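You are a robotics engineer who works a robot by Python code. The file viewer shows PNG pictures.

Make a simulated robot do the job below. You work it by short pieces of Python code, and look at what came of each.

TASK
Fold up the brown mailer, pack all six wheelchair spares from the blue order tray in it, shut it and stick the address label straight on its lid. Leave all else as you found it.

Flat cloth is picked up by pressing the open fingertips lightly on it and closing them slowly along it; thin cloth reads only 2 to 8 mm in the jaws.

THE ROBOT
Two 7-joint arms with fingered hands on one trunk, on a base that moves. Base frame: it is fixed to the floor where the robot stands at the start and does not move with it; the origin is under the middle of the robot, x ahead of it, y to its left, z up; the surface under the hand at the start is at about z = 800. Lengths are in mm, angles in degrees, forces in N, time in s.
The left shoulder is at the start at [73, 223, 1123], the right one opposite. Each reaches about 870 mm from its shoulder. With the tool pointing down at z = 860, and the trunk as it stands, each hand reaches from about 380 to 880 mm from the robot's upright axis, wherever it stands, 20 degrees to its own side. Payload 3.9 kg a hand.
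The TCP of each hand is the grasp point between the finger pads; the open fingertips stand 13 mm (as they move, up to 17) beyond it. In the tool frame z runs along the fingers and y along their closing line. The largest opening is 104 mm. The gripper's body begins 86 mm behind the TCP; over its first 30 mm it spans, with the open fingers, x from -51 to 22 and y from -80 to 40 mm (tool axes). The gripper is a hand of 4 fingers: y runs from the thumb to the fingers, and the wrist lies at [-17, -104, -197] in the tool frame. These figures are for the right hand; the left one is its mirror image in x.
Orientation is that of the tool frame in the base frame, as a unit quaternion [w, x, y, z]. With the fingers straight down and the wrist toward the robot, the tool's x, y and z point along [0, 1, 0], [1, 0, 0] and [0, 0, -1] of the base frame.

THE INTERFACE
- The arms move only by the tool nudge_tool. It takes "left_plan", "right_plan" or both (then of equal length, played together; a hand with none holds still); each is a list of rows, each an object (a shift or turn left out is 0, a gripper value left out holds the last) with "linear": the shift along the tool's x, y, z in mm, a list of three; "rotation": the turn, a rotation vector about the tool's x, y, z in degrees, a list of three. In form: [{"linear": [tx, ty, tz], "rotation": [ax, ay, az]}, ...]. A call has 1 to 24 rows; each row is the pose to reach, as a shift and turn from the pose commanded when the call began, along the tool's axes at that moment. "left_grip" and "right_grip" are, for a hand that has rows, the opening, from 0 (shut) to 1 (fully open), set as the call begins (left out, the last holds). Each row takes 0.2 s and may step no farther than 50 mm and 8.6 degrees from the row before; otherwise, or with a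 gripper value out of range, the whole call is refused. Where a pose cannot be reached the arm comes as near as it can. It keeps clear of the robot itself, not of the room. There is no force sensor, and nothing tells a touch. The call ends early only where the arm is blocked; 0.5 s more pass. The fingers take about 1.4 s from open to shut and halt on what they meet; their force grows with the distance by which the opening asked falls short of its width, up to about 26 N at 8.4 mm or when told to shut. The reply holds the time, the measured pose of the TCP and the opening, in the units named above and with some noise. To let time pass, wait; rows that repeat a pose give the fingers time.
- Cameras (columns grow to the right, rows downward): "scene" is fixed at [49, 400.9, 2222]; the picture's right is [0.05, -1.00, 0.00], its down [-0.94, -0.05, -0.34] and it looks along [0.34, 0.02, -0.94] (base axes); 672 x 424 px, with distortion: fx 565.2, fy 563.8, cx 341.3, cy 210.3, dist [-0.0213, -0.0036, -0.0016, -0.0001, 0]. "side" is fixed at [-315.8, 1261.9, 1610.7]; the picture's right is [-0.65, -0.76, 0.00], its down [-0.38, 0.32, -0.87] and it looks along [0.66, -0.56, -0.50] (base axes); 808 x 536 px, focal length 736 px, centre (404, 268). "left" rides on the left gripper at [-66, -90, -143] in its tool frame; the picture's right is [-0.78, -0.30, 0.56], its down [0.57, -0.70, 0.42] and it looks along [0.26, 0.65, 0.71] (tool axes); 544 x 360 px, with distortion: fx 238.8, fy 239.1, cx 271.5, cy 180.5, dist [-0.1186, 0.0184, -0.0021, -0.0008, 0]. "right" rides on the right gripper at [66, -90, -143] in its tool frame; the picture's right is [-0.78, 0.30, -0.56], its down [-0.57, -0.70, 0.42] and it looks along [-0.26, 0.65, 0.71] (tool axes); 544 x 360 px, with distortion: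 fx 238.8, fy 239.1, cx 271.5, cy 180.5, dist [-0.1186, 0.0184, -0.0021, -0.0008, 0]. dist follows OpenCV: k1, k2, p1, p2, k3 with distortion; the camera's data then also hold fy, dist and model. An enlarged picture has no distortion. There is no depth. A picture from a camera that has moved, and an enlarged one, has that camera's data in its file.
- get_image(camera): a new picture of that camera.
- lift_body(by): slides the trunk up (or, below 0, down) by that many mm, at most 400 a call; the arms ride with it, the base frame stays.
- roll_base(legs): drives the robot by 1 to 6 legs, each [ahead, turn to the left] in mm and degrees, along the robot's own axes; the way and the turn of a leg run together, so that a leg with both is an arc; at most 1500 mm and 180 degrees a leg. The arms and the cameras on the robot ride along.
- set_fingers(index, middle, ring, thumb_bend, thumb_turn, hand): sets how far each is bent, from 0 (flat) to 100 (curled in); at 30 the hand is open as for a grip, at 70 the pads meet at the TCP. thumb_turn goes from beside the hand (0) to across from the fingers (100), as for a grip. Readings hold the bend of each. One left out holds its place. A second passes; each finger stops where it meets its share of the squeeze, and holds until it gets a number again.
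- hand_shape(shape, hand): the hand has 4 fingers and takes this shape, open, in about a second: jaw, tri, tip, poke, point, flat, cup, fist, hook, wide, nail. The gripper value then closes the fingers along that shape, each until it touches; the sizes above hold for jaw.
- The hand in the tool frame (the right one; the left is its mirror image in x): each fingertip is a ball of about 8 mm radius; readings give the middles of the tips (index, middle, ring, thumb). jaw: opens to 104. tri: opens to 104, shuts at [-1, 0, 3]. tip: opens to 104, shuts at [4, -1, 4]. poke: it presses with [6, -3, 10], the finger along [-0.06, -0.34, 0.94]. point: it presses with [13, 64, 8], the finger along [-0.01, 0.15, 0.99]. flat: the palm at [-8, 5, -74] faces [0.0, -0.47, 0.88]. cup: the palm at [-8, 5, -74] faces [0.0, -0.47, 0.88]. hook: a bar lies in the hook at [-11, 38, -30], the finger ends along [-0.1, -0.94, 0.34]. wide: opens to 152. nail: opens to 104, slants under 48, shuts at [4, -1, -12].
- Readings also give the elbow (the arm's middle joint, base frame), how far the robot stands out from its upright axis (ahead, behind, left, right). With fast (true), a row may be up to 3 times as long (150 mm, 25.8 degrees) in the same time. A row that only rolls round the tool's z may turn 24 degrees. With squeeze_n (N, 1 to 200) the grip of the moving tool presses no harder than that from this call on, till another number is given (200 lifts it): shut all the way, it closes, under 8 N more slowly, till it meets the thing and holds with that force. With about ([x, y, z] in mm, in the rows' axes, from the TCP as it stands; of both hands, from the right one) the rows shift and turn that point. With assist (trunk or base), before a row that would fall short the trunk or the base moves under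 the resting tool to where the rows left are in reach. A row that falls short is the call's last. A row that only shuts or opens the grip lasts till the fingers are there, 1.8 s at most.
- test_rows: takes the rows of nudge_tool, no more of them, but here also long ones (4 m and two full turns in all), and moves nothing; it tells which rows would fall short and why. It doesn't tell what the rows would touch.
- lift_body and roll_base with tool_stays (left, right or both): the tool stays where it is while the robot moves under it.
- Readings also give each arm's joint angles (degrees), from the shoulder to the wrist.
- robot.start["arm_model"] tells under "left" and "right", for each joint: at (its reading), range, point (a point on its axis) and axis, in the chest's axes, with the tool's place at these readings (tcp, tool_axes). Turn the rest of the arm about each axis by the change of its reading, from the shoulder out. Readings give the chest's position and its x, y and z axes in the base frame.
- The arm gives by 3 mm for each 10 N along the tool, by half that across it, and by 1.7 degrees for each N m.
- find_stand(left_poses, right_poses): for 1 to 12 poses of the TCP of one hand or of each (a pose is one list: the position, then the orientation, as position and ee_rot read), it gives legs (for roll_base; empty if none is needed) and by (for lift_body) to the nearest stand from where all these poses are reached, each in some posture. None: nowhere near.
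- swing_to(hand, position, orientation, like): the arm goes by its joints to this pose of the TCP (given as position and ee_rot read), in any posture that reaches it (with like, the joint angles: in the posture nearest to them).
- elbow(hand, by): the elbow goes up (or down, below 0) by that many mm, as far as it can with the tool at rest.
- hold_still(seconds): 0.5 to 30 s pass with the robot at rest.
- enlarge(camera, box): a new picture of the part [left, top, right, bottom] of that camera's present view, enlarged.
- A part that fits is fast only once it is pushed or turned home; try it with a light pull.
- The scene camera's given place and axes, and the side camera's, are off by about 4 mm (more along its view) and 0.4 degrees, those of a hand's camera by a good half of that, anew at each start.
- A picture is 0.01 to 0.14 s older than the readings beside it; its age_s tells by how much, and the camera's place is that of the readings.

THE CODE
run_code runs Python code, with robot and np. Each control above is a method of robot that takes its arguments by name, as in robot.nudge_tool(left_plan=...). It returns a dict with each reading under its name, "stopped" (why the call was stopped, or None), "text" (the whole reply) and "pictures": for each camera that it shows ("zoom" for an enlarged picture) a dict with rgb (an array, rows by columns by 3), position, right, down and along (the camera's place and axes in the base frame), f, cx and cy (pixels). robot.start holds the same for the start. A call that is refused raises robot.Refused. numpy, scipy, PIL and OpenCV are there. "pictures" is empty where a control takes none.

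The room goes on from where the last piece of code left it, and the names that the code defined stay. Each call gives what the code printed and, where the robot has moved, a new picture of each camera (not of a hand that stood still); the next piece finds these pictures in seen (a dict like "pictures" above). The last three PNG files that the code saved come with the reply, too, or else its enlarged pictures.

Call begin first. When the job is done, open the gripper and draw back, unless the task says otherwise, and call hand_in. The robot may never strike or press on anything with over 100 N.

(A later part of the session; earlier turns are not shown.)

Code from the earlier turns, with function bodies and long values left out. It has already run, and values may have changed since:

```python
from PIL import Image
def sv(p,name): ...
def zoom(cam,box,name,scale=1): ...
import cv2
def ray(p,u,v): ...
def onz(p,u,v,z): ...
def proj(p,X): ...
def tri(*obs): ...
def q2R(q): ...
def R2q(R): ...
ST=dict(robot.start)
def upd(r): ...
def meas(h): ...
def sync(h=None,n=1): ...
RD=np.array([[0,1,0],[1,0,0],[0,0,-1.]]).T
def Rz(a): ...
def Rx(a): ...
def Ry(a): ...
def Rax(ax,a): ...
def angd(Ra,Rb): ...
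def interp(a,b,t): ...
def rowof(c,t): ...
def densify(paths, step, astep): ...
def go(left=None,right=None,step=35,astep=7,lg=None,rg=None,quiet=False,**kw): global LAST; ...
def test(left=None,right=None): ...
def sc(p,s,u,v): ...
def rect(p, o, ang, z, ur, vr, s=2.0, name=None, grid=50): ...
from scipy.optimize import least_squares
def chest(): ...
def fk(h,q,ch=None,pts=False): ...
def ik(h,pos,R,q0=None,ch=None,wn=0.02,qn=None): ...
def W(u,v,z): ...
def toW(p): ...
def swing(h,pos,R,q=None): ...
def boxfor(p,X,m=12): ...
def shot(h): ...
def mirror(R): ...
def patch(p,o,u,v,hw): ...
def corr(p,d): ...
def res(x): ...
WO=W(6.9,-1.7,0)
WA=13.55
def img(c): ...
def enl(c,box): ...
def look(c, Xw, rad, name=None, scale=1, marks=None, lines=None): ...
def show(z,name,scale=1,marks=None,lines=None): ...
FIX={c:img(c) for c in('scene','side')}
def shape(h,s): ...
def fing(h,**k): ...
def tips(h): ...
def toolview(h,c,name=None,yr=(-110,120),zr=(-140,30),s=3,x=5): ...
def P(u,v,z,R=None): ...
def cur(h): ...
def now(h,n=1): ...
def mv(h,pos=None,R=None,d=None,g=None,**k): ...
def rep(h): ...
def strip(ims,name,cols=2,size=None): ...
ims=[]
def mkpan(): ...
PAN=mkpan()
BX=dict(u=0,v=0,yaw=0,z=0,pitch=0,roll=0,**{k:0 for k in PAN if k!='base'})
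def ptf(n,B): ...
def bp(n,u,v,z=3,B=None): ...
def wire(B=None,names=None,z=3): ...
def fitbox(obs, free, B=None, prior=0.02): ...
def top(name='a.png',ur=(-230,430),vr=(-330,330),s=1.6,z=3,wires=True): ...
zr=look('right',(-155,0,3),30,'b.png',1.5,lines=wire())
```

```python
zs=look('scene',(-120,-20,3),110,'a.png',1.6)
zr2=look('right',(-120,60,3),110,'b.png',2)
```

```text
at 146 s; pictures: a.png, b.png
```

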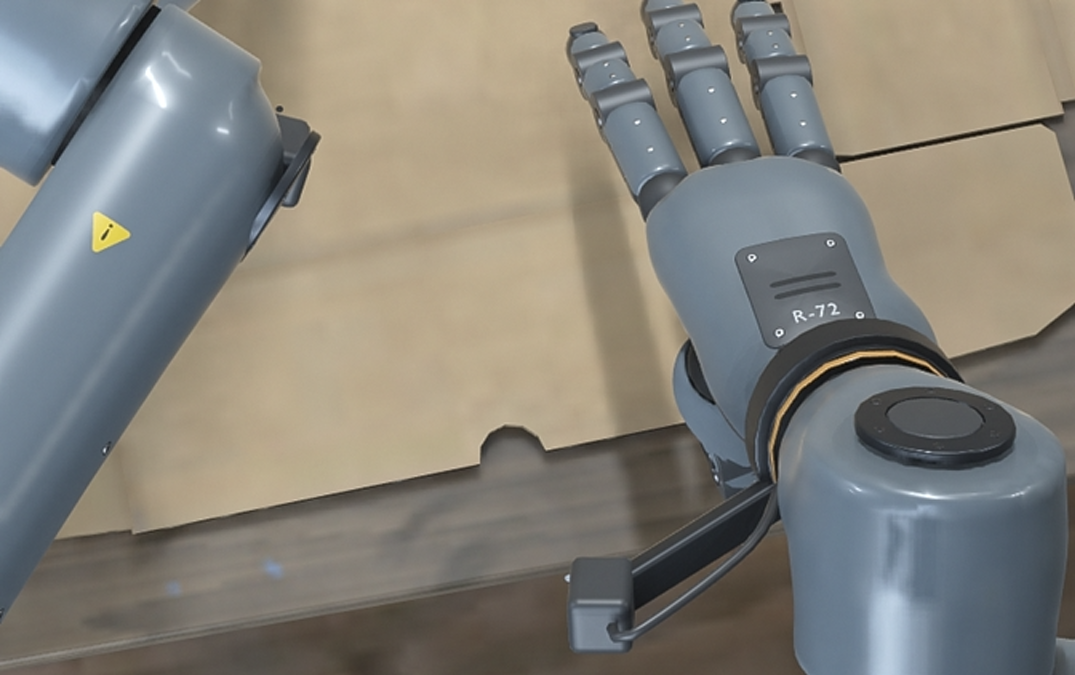

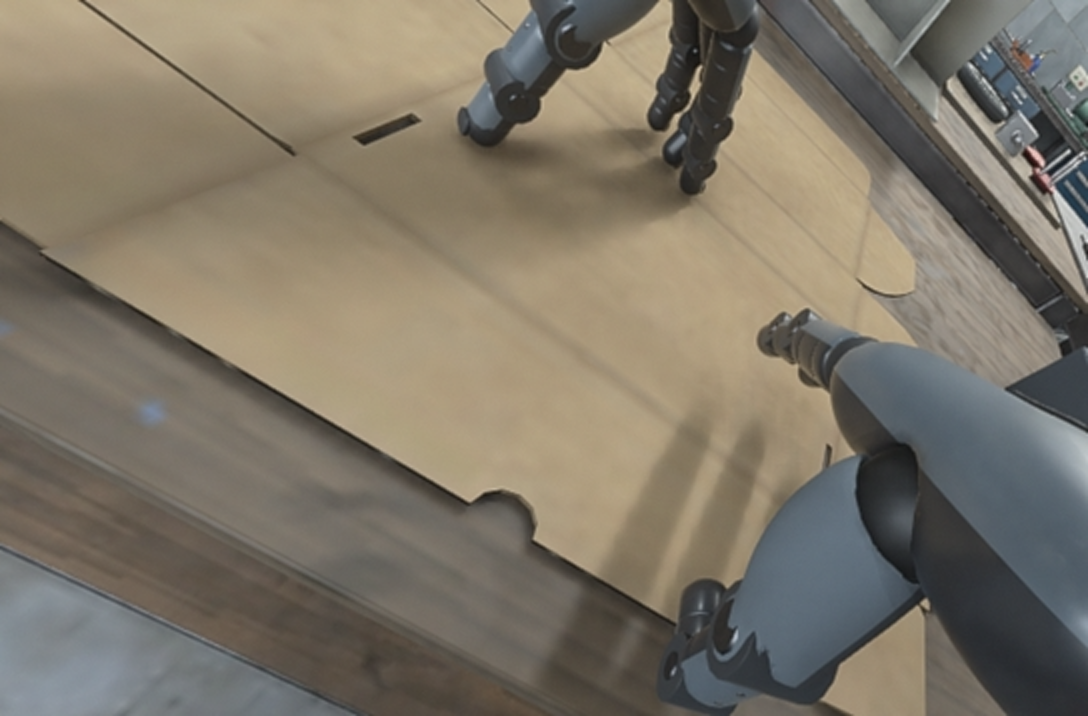

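```python
def T3(*obs):
    X,e=tri(*[sc(*o) for o in obs]); return toW(X),e
print(T3((zs,1.6,481,464),(zr,1.5,357,242)))
print(T3((zs,1.6,546,450),(zr,1.5,520,339)))
print(T3((zs,1.6,133,533),(zr2,2,41,253)))
print(toW(onz(*sc(zr2,2,387,128),803)),toW(onz(*sc(zr2,2,294,153),803)))
```

```text
(array([-157. ,    7.8,    1.7]), [0.4, 0.4])
(array([-155.7,  -14.5,   -1.9]), [0.3, 0.3])
(array([-158.2,  122.5,    2.2]), [0.6, 0.6])
[-44.8 119.5   3. ] [-84.3 123.    3. ]
at 146 s; pictures: none, as the robot has not moved
```

```python
mv('right',(-160,-70,25))
mv('left',d=(0,0,30)); RH=Rz(-75)@Ry(-1)@RD
mv('left',(35,20,40),RH); mv('left',(35,20,7),step=12); rep('left'); print(tips('left'))
BX.update(u=2,v=0,yaw=0.7)
mv('right',(-152,-40,20)); mv('right',(-152,-40,-5.5),step=8); mv('right',(-135,-40,-5.5),step=4); rep('right'); print(tips('right')[3])
ims=[look('right',(-150,-20,3),45)]
def arc(a,pre): # TCP for wall angle a
    r=78.5-pre; return P(-79-r*np.cos(np.radians(a))+17.5,-40,-5.5+r*np.sin(np.radians(a)),RD)
go(right=[arc(a,4+a*0.1) for a in (3,6,10,14,18)],quiet=True); rep('right'); print(tips('right')[3])
ims.append(look('right',(-150,-20,3),45)); strip(ims,'a.png')
```

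```text
left W [36.7 20.  13.6] err [ 1.7 -0.   6.6] rot [-0.7 -0.3 -0.2] w 101.3 b [31.0, 30.0, 30.0, 29.0, 98.0] q [ 54.  14. -49.  44.  83. -54. -57.]
[[ 40.5 -39.9  12.4]
 [ 62.  -35.5  12.5]
 [ 85.5 -28.1  15.6]
 [ 21.1  78.7  11.1]]
right W [-136.9  -40.6   -4.2] err [-1.9 -0.6  1.3] rot [-0.2  0.   0. ] w 109.0 b [0.0, 0.0, 0.0, 42.0, 100.0] q [ 26.  36. -72. 104.  -2. -70.  84.]
[-163.6  -40.4    8.9]
right W [-130.7  -39.8   17. ] err [-0.   0.2  0. ] rot [-0.2 -0.1  0. ] w 106.7 b [0.0, 0.0, 0.0, 42.0, 100.0] q [ 27.  37. -70. 107.   0. -72.  82.]
[-155.7  -38.3   30.4]
at 157 s; pictures: scene, right, left, side, a.png
```

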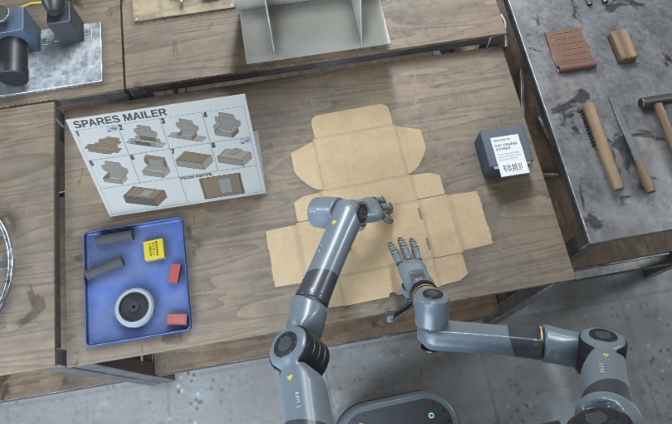

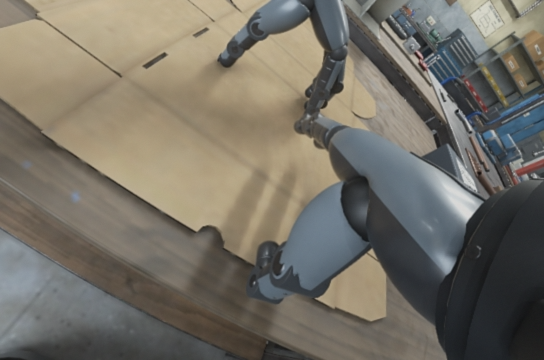

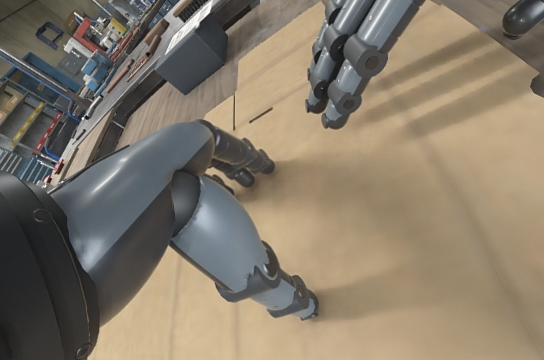

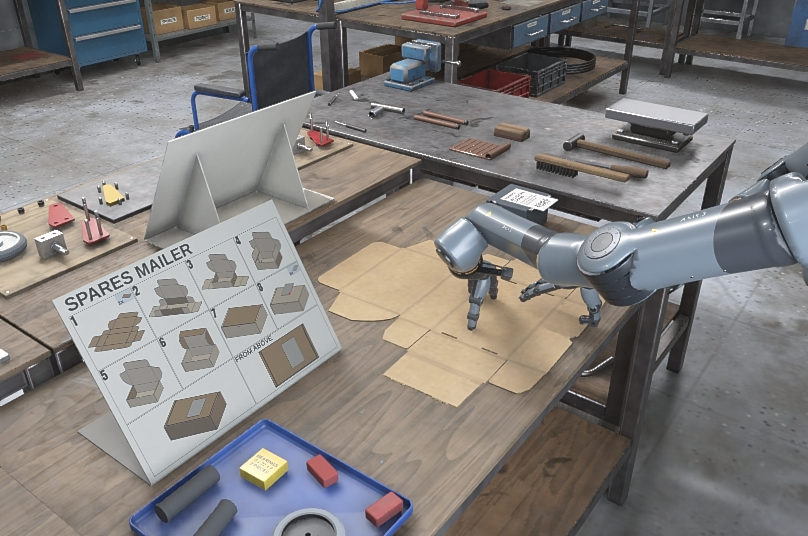

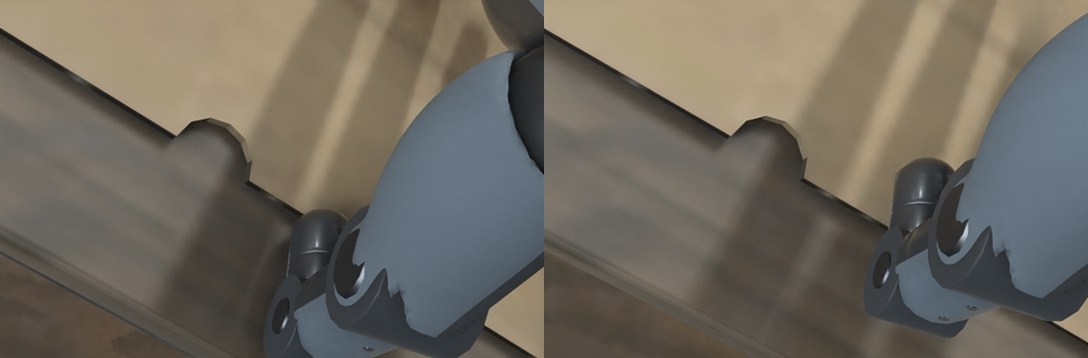

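```python
BX.update(u=3,v=0,yaw=0.8)
za=look('side',(-130,130,3),55,'a.png',1.3,lines=wire())
zl=enl('left',[420,0,544,110]); show(zl,'b.png',1.5,lines=wire())
```

```text
at 160 s; pictures: a.png, b.png
```

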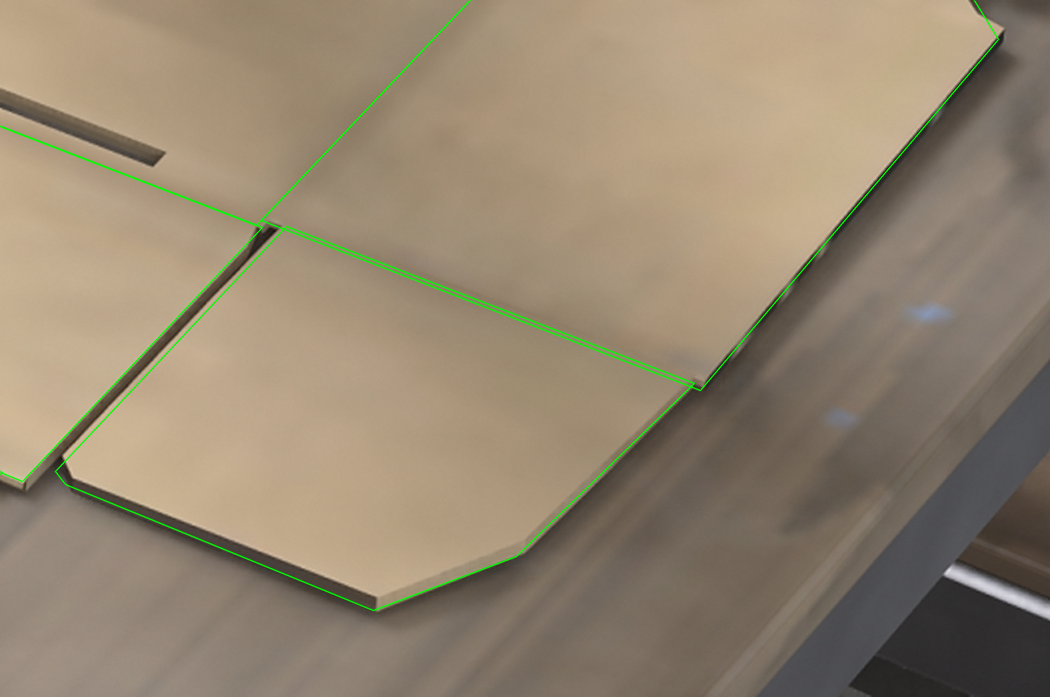

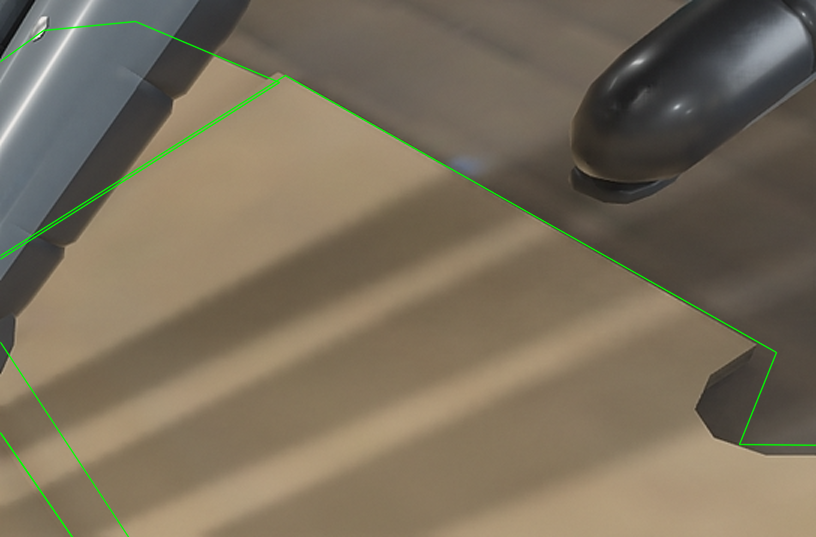

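```python
def tipP(pt,loc,R):
    # TCP pose that puts tool point loc at table point pt
    return P(*(np.array(pt,float)-R@np.array(loc,float)),R)
TB=np.array([1,-22.,-12.3])   # thumb ball centre in tool
mv('right',(-152,-40,20)); mv('right',(-152,-40,-6.5),step=8); mv('right',(-134,-40,-6.5),step=3); rep('right'); print(tips('right')[3])
ims=[look('right',(-150,-20,3),45)]
b0=cur('right')[0]+RD@TB; print(b0)
go(right=[tipP(b0+[du,0,dz],TB,Ry(-a)@RD) for du,dz,a in((0,2,0),(0.5,4,4),(1,6,8),(2,8,13),(3,10,18))],quiet=True); rep('right'); print(tips('right')[3])
ims.append(look('right',(-150,-20,3),45)); strip(ims,'a.png')
za=look('side',(-150,40,3),75,'b.png',1.3,lines=wire())
```

```text
right W [-136.6  -39.6   -4.6] err [-2.6  0.4  1.9] rot [0.  0.  0.1] w 109.8 b [0.0, 0.0, 0.0, 42.0, 100.0] q [ 26.  36. -72. 104.  -2. -70.  83.]
[-165.2  -39.8    8. ]
[-156.   -39.     5.8]
right W [-129.2  -39.1   11.2] err [-0.9  0.9  0.3] rot [-0.   0.1  0.1] w 111.6 b [0.0, 0.0, 0.0, 41.0, 100.0] q [ 22.  37. -75. 102. -28. -67.  96.]
[-161.1  -38.5   13.3]
at 168 s; pictures: scene, right, side, a.png, b.png
```

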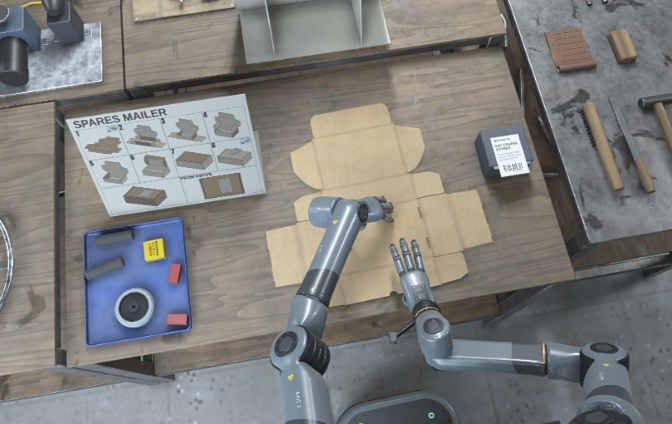

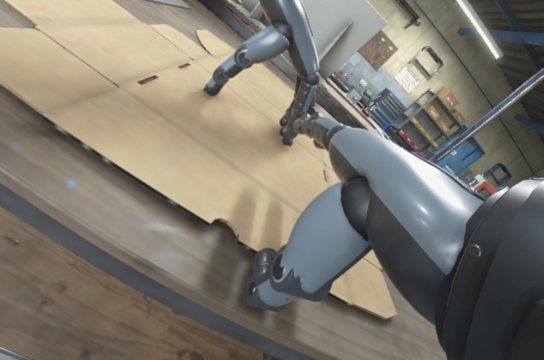

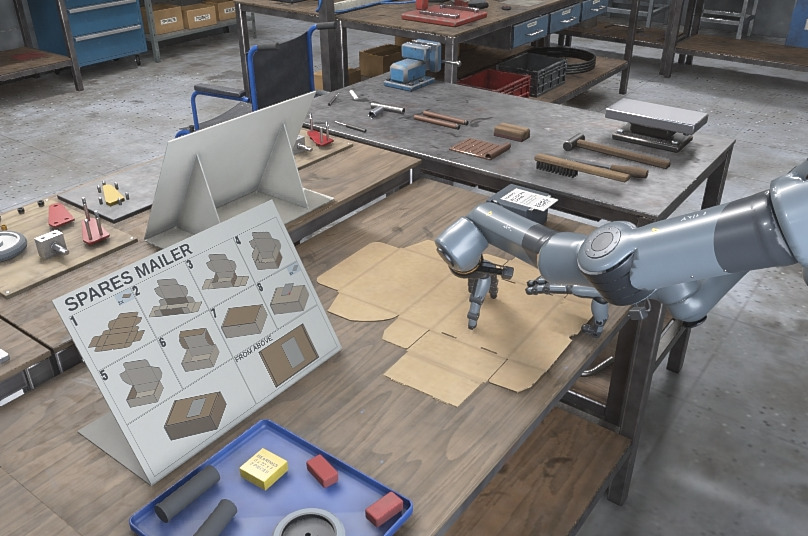

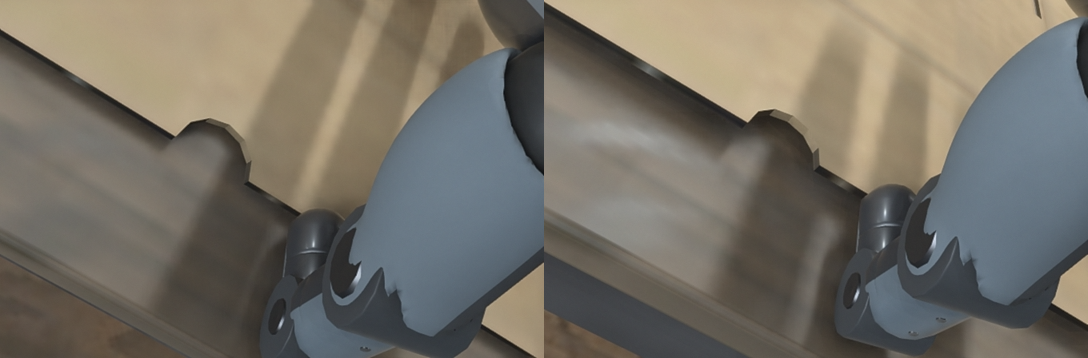

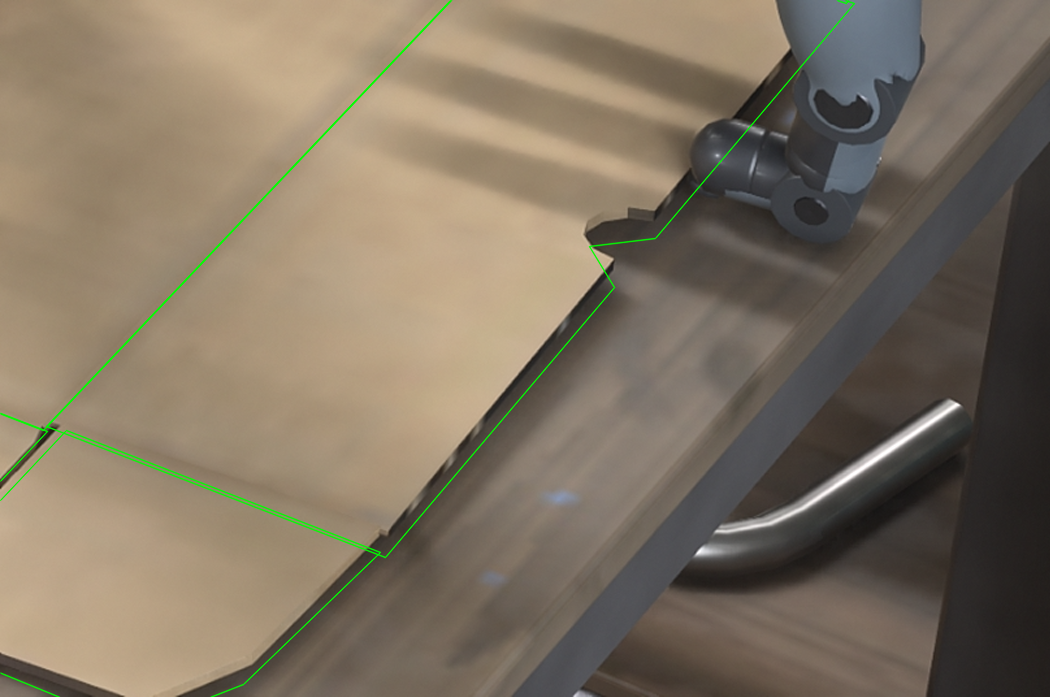

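```python
ims=[]
for du,dz,a in((4,14,24),(5,18,30),(6.5,23,36),(9,29,42)):
    go(right=tipP(b0+[du,0,dz],TB,Ry(-a)@RD),step=4,astep=3,quiet=True); rep('right'); print(tips('right')[3])
    ims.append(look('side',(-150,-20,15),45))
strip(ims,'a.png',size=(600,400))
```

```text
right W [-126.2  -39.6   16.7] err [ 0.7  0.4 -0.8] rot [-0.   0.2 -0.1] w 106.7 b [0.0, 0.0, 0.0, 42.0, 100.0] q [ 21.  37. -77. 100. -36. -67. 101.]
[-153.8  -39.1   18.2]
right W [-124.7  -39.    24.3] err [1.1 1.  0.2] rot [-0.3 -0.2  0.2] w 106.7 b [0.0, 0.0, 0.0, 42.0, 100.0] q [ 20.  37. -78.  98. -44. -68. 106.]
[-152.3  -38.6   22.7]
right W [-124.9  -40.6   31.5] err [-0.4 -0.6 -0.3] rot [-0.  -0.3  0.1] w 106.7 b [0.0, 0.0, 0.0, 42.0, 100.0] q [ 20.  36. -79.  96. -52. -69. 111.]
[-152.1  -40.1   27. ]
right W [-122.9  -40.4   39.9] err [-0.5 -0.4 -0.5] rot [-0.2  0.   0.2] w 106.7 b [0.0, 0.0, 0.0, 42.0, 100.0] q [ 21.  36. -80.  94. -58. -72. 115.]
[-149.6  -40.1   32.7]
at 174 s; pictures: scene, right, side, a.png
```

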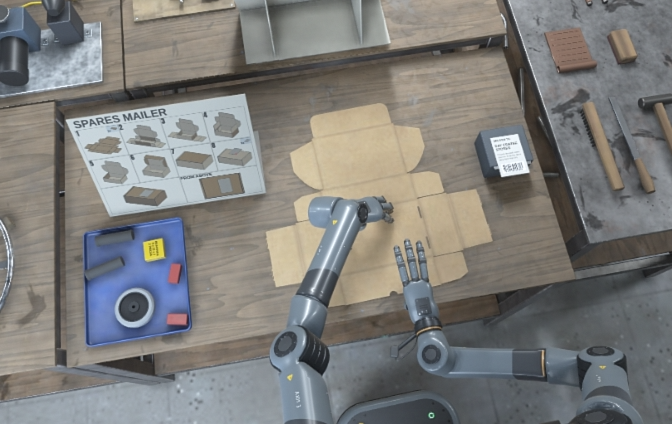

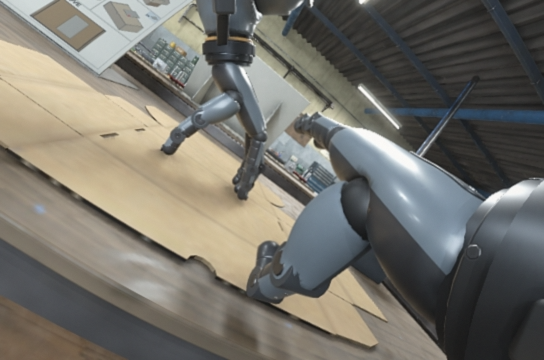

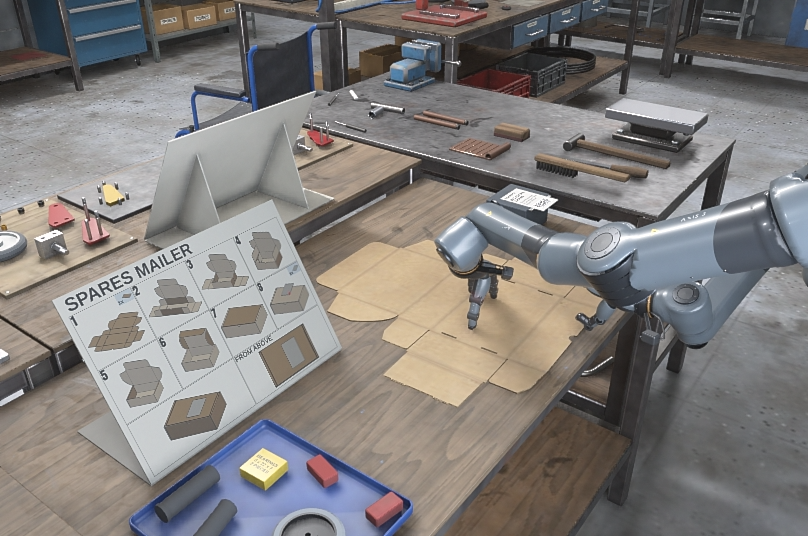

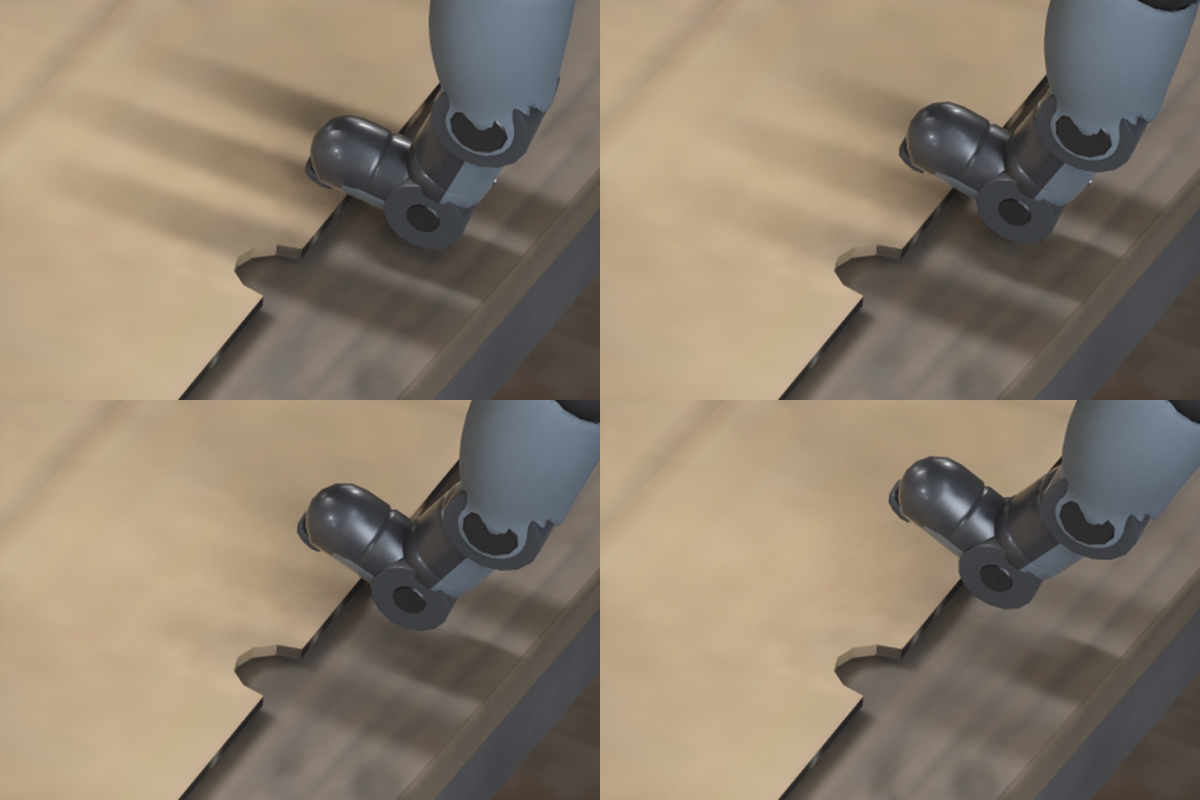

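```python
mv('right',(-170,-150,110),Ry(-25)@RD)
mv('left',d=(0,0,30)); mv('left',(35,42,40),RH); mv('left',(35,42,11.5),step=12); rep('left')
mv('left',d=(-80,0,0),step=10); rep('left')
BX.update(u=-77,v=0,yaw=0.8)
top(ur=(-300,350),s=1.3);
```

```text
left W [35.2 41.7 13.4] err [ 0.2 -0.3  1.9] rot [-0.3  0.   0. ] w 93.7 b [31.0, 30.0, 30.0, 36.0, 97.0] q [ 53.  18. -49.  48.  84. -54. -57.]
left W [-43.3  41.6  13.8] err [ 1.7 -0.4  2.3] rot [-0.5 -0.3  0.3] w 93.3 b [31.0, 30.0, 30.0, 37.0, 98.0] q [ 40.  32. -53.  81.  73. -51. -38.]
at 183 s; pictures: scene, right, left, side, a.png
```

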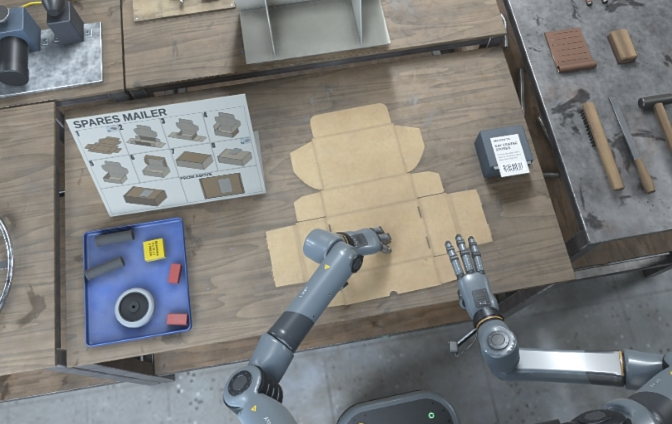

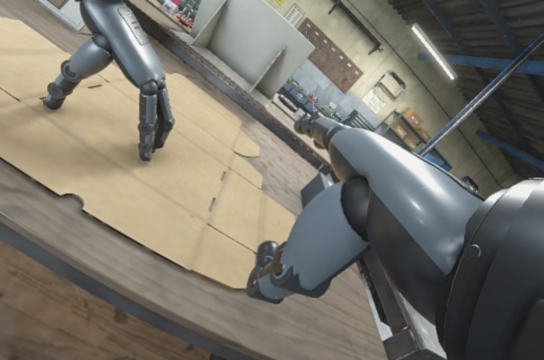

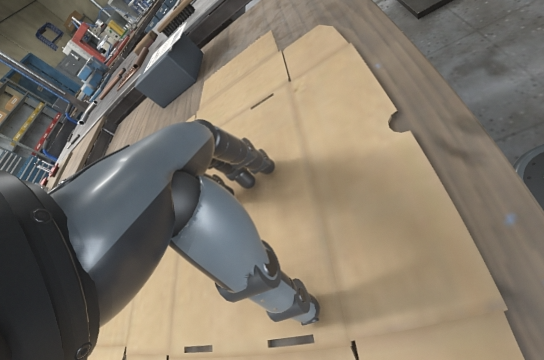

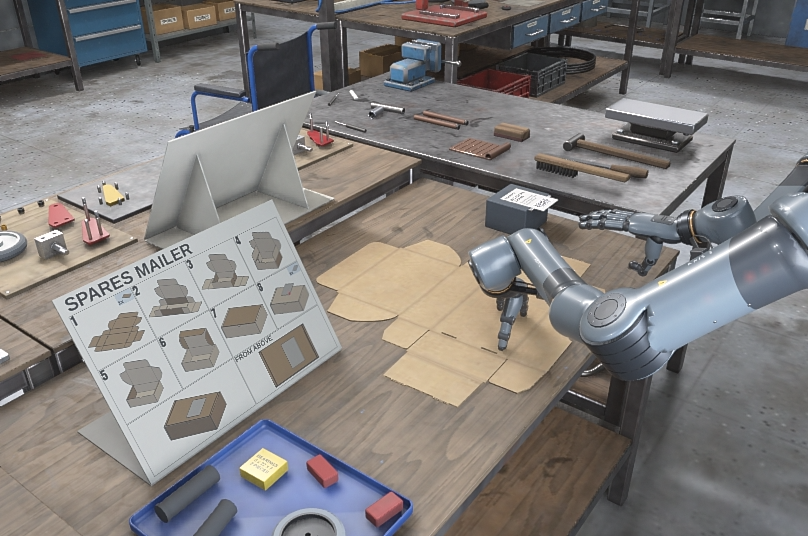

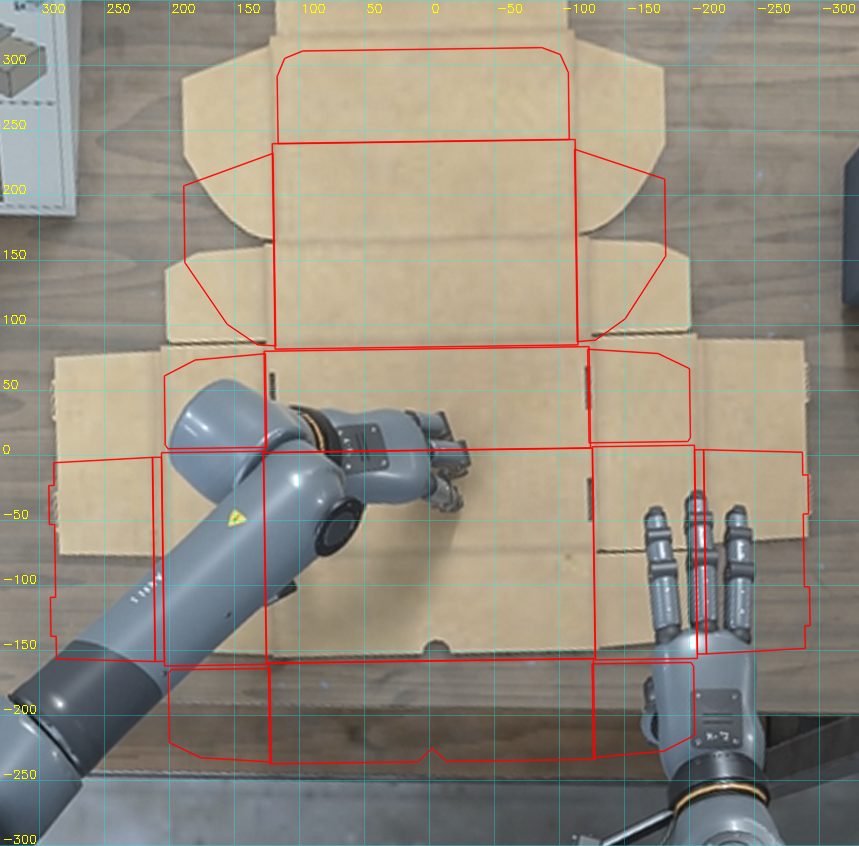

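```python
def settle(h,tmax=8):
    old=None
    for i in range(int(tmax/0.5)):
        upd(robot.hold_still(seconds=0.5)); t=np.array(ST[h+'_fingertips'])
        if old is not None and np.abs(t-old).max()<0.3: break
        old=t
mv('left',d=(0,0,60))
shape('right','jaw'); mv('right',g=1.0); mv('left',g=1.0); settle('right'); settle('left')
print(ST['left_fingertips'],ST['right_fingertips'])
BX.update(u=5,v=0,yaw=1.25)
RP=Ry(12)@RD
MID={'left':np.array([11,60,4.]),'right':np.array([-11,60,4.])}
go(left=tipP((115,252,70),MID['left'],RP),right=tipP((125,-248,70),MID['right'],RP))
print(tips('left'),tips('right'))
top(ur=(-300,420),s=1.3);
```

```text
[[-11.6, 58.8, 3.0], [10.9, 60.3, 3.7], [34.9, 59.0, -0.1], [0.0, -60.1, 1.0]] [[11.4, 59.2, 3.2], [-10.4, 59.9, 3.8], [-34.6, 59.5, -0.4], [0.1, -60.2, 1.3]]
left at [490.7 571.9 885.1] err [-2.5 -0.8 -1.3] ang 0.4 w 93.2 q [ 42.  39. -44.  75.  42. -66.  35.]
right at [614.6 108.4 887.5] err [-0.3 -1.9  1.1] ang 0.3 w 97.0 q [ 56.  51. -70.  77.  58. -54.  46.]
[[111.4 228.9  70.2]
 [112.8 251.4  69.1]
 [112.4 275.4  73. ]
 [ -4.5 241.1  96.4]] [[ 123.6 -227.4   71.9]
 [ 124.1 -249.2   71.1]
 [ 124.6 -273.4   75.2]
 [   7.3 -238.7   98.9]]
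at 194 s; pictures: scene, right, left, side, a.png
```

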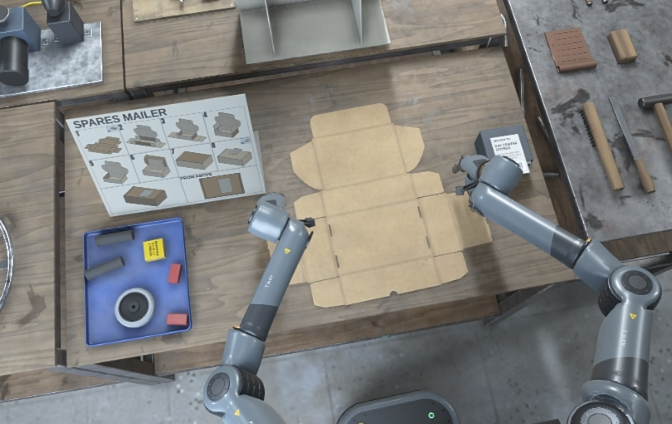

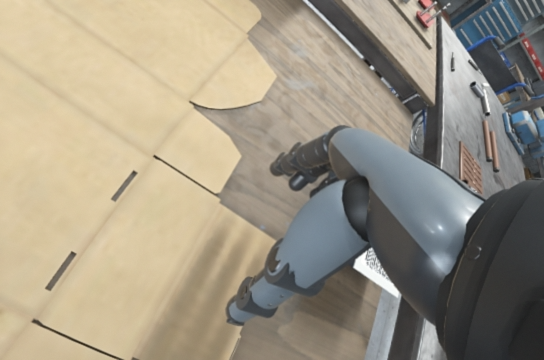

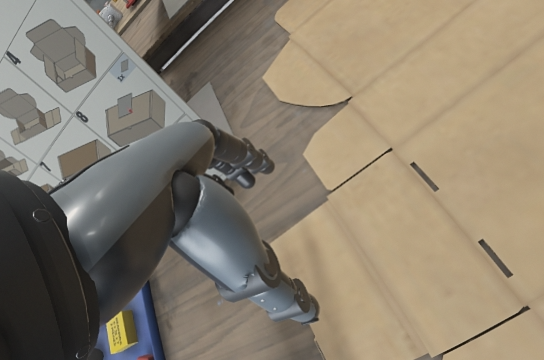

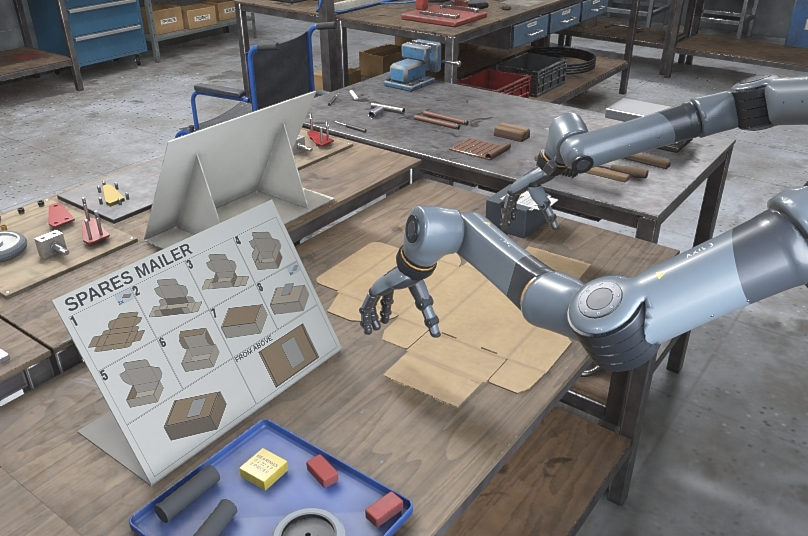

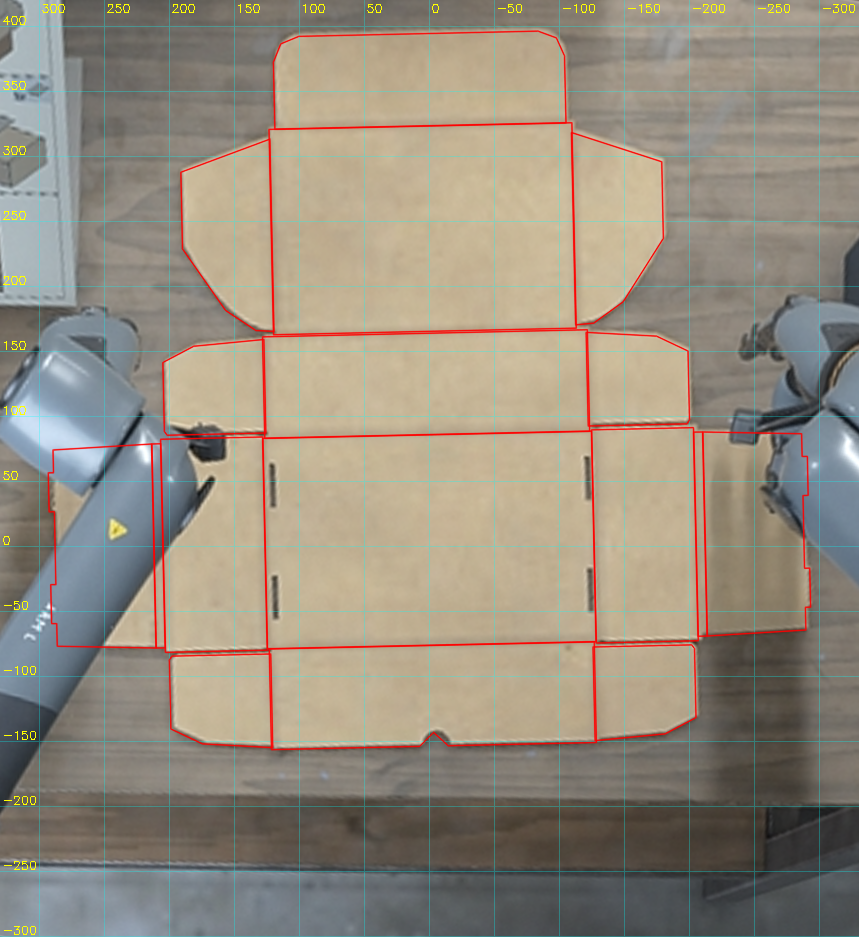

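```python
go(left=tipP((105,250,20),MID['left'],RP),right=tipP((112,-246,20),MID['right'],RP),quiet=True)
go(left=tipP((105,250,8),MID['left'],RP),right=tipP((112,-246,8),MID['right'],RP),step=6,quiet=True); print(tips('left'),tips('right'))
go(left=tipP((13,250,8),MID['left'],RP),right=tipP((4,-246,8),MID['right'],RP),step=8,quiet=True); print(tips('left'),tips('right'))
BX.update(u=-75,v=0,yaw=-1)
top(ur=(-300,350),s=1.3);
```

```text
[[104.1 226.5   9.4]
 [105.5 249.    8.4]
 [105.1 273.   12.3]
 [-11.9 238.6  35.3]] [[ 112.2 -222.2   10.4]
 [ 112.8 -244.     9.6]
 [ 113.3 -268.2   13.8]
 [  -4.1 -233.5   37.2]]
[[  14.6  227.4   10.9]
 [  16.   249.9    9.9]
 [  15.6  273.9   13.9]
 [-101.5  239.6   36.2]] [[   4.  -224.3   11.5]
 [   4.5 -246.1   10.7]
 [   5.  -270.4   14.9]
 [-112.5 -235.7   37.7]]
at 201 s; pictures: scene, right, left, side, a.png
```

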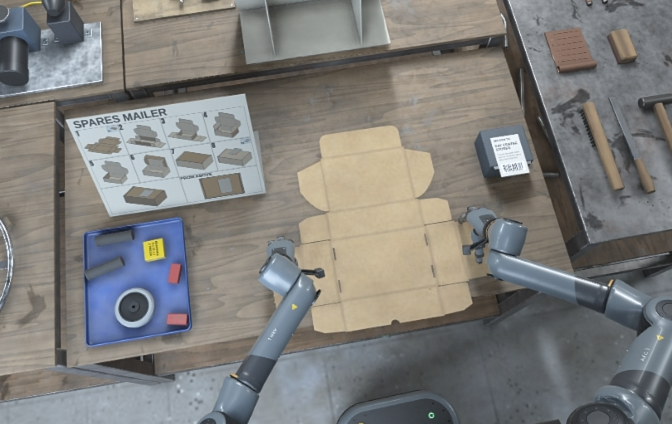

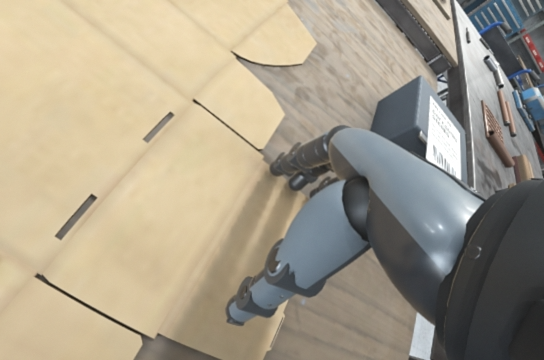

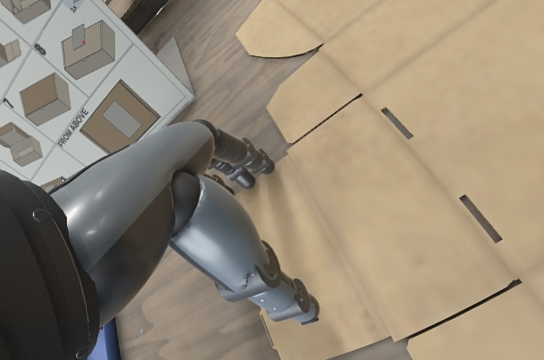

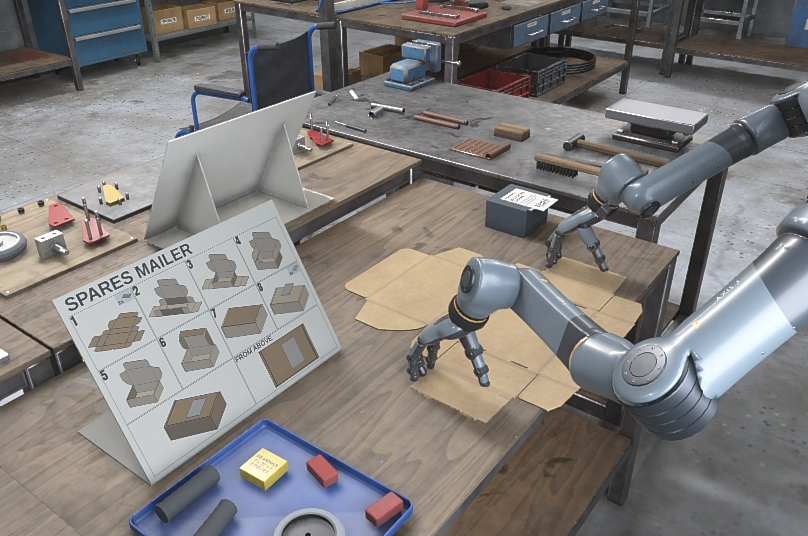

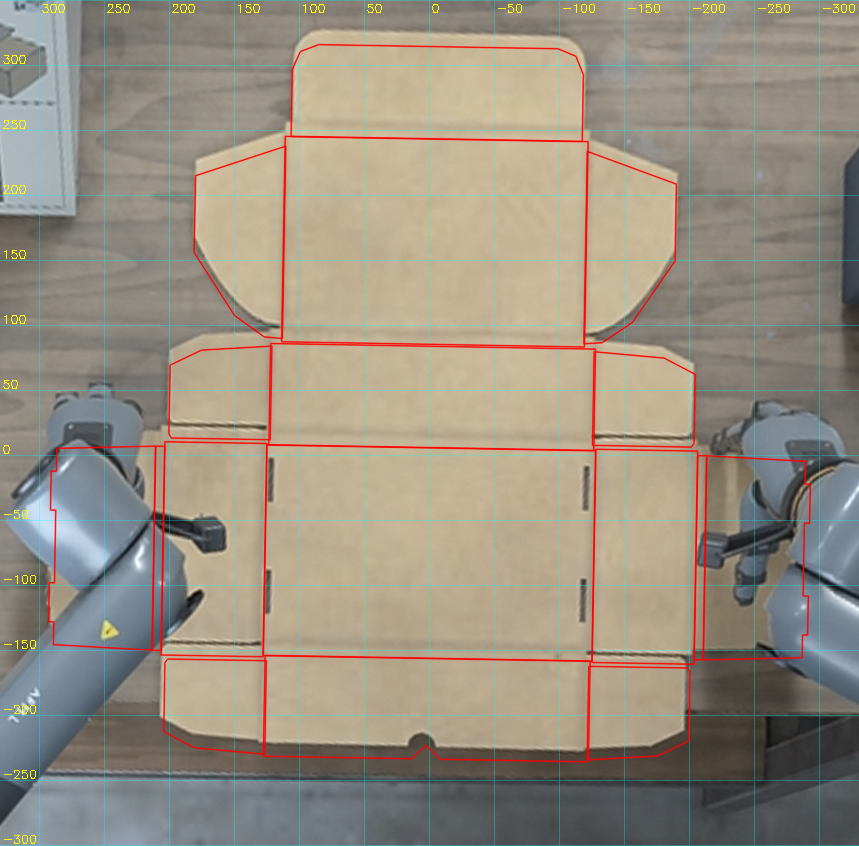

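```python
BX.update(u=-65,v=2,yaw=-1.3)
def B(u,v,z=0): return bp('base',u,v,z)
def RB(R): return Rz(BX['yaw'])@R
go(left=tipP((16,250,70),MID['left'],RP),right=tipP((4,-246,70),MID['right'],RP),quiet=True)
def hookthumb(h):
    shape(h,'nail'); mv(h,g=0.3); settle(h); fing(h,index=0,middle=0,ring=0); settle(h); print(ST[h+'_fingertips'])
hookthumb('right')
mv('left',B(12,45,70),RB(RH)); mv('left',B(12,45,25)); mv('left',B(12,45,8),step=10); rep('left')
R20=Ry(-20)@RD
def wallpt(a,r,v,off=9.5):
    a=np.radians(a); return B(-81-r*np.cos(a)-off*np.sin(a),v,1.5+r*np.sin(a)-off*np.cos(a))
pts=[wallpt(0,100,-85)+[0,0,70],wallpt(0,100,-85)+[0,0,-6],wallpt(0,66,-85)+[0,0,-6]]
print(test(right=[tipP(p,TB,R20) for p in pts])['text'])
go(right=[tipP(p,TB,R20) for p in pts[:2]],quiet=True); rep('right'); print(tips('right'))
```

```text
[[16.1, 94.9, -23.5], [-11.2, 106.6, -19.0], [-39.1, 97.4, -23.5], [0.1, -23.4, -12.9]]
left W [-51.6  46.   12.6] err [ 0.4 -0.8  4.6] rot [-0.6 -0.4  0.4] w 92.1 b [31.0, 30.0, 30.0, 37.0, 98.0] q [ 39.  33. -54.  82.  75. -50. -40.]
every row is in reach
right fingertips at the last pose, as now bent (base frame): [[404.0, 237.0, 837.0], [422.0, 213.0, 836.0], [419.0, 184.0, 838.0], [303.0, 196.0, 786.0]]
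right W [-222.8  -81.2  -19.3] err [ 0.2 -1.3 -1.3] rot [-0.1  0.1 -0.1] w 105.7 b [1.0, 0.0, 0.0, 43.0, 100.0] q [ 17.  47. -87. 108. -41. -71. 111.]
[[-141.6  -65.1   35.1]
 [-129.1  -92.4   34.9]
 [-139.3 -120.3   36.1]
 [-249.2  -81.   -15.1]]
at 223 s; pictures: scene, right, left, side
```

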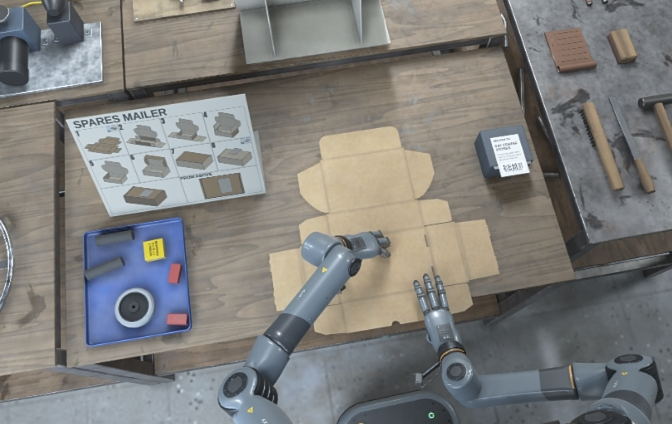

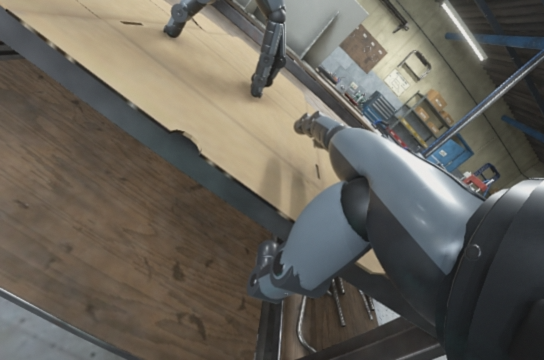

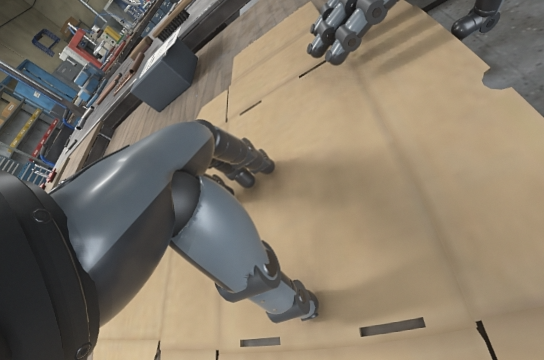

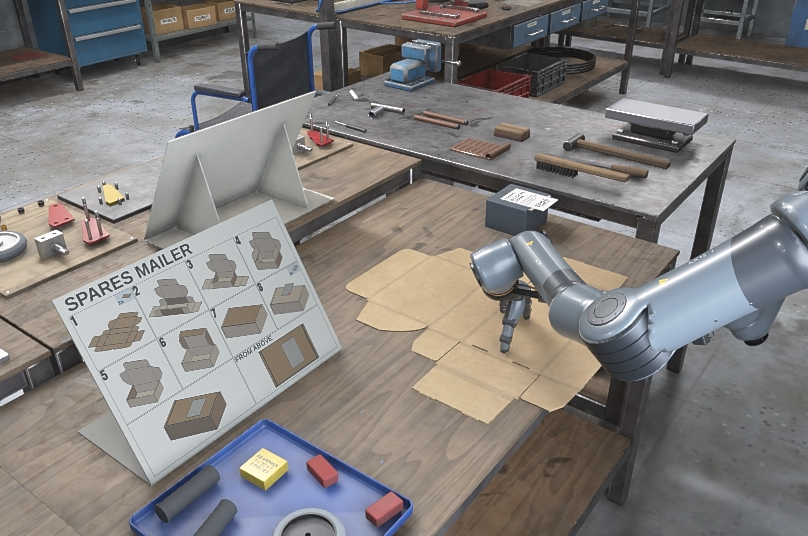

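```python
go(right=tipP(pts[2],TB,R20),step=12,quiet=True)
go(right=[tipP(wallpt(a,66,-85),TB,R20) for a in range(0,46,5)],quiet=True); rep('right'); print(tips('right')[3]); rep('left')
BX['F']=45
z1=look('left',B(-110,0,30),110,'a.png',1.5,lines=wire())
go(right=[tipP(wallpt(a,66,-85),TB,R20) for a in range(45,4,-5)],quiet=True)
z2=look('right',B(-110,40,30),110,'b.png',1.5,lines=wire())
```

```text
right W [-175.9  -82.4   36.4] err [ 0.5 -1.5 -1. ] rot [-0.  -0.3 -0.1] w 109.5 b [1.0, 0.0, 0.0, 42.0, 100.0] q [ 22.  50. -82. 115. -32. -72. 104.]
[-207.   -82.7   38.6]
left W [-50.3  45.7  17.6] err [ 1.7 -1.   9.6] rot [ 0.3 -0.2  0.4] w 90.3 b [31.0, 30.0, 30.0, 40.0, 97.0] q [ 40.  34. -55.  83.  75. -51. -38.]
at 232 s; pictures: scene, right, side, a.png, b.png
```

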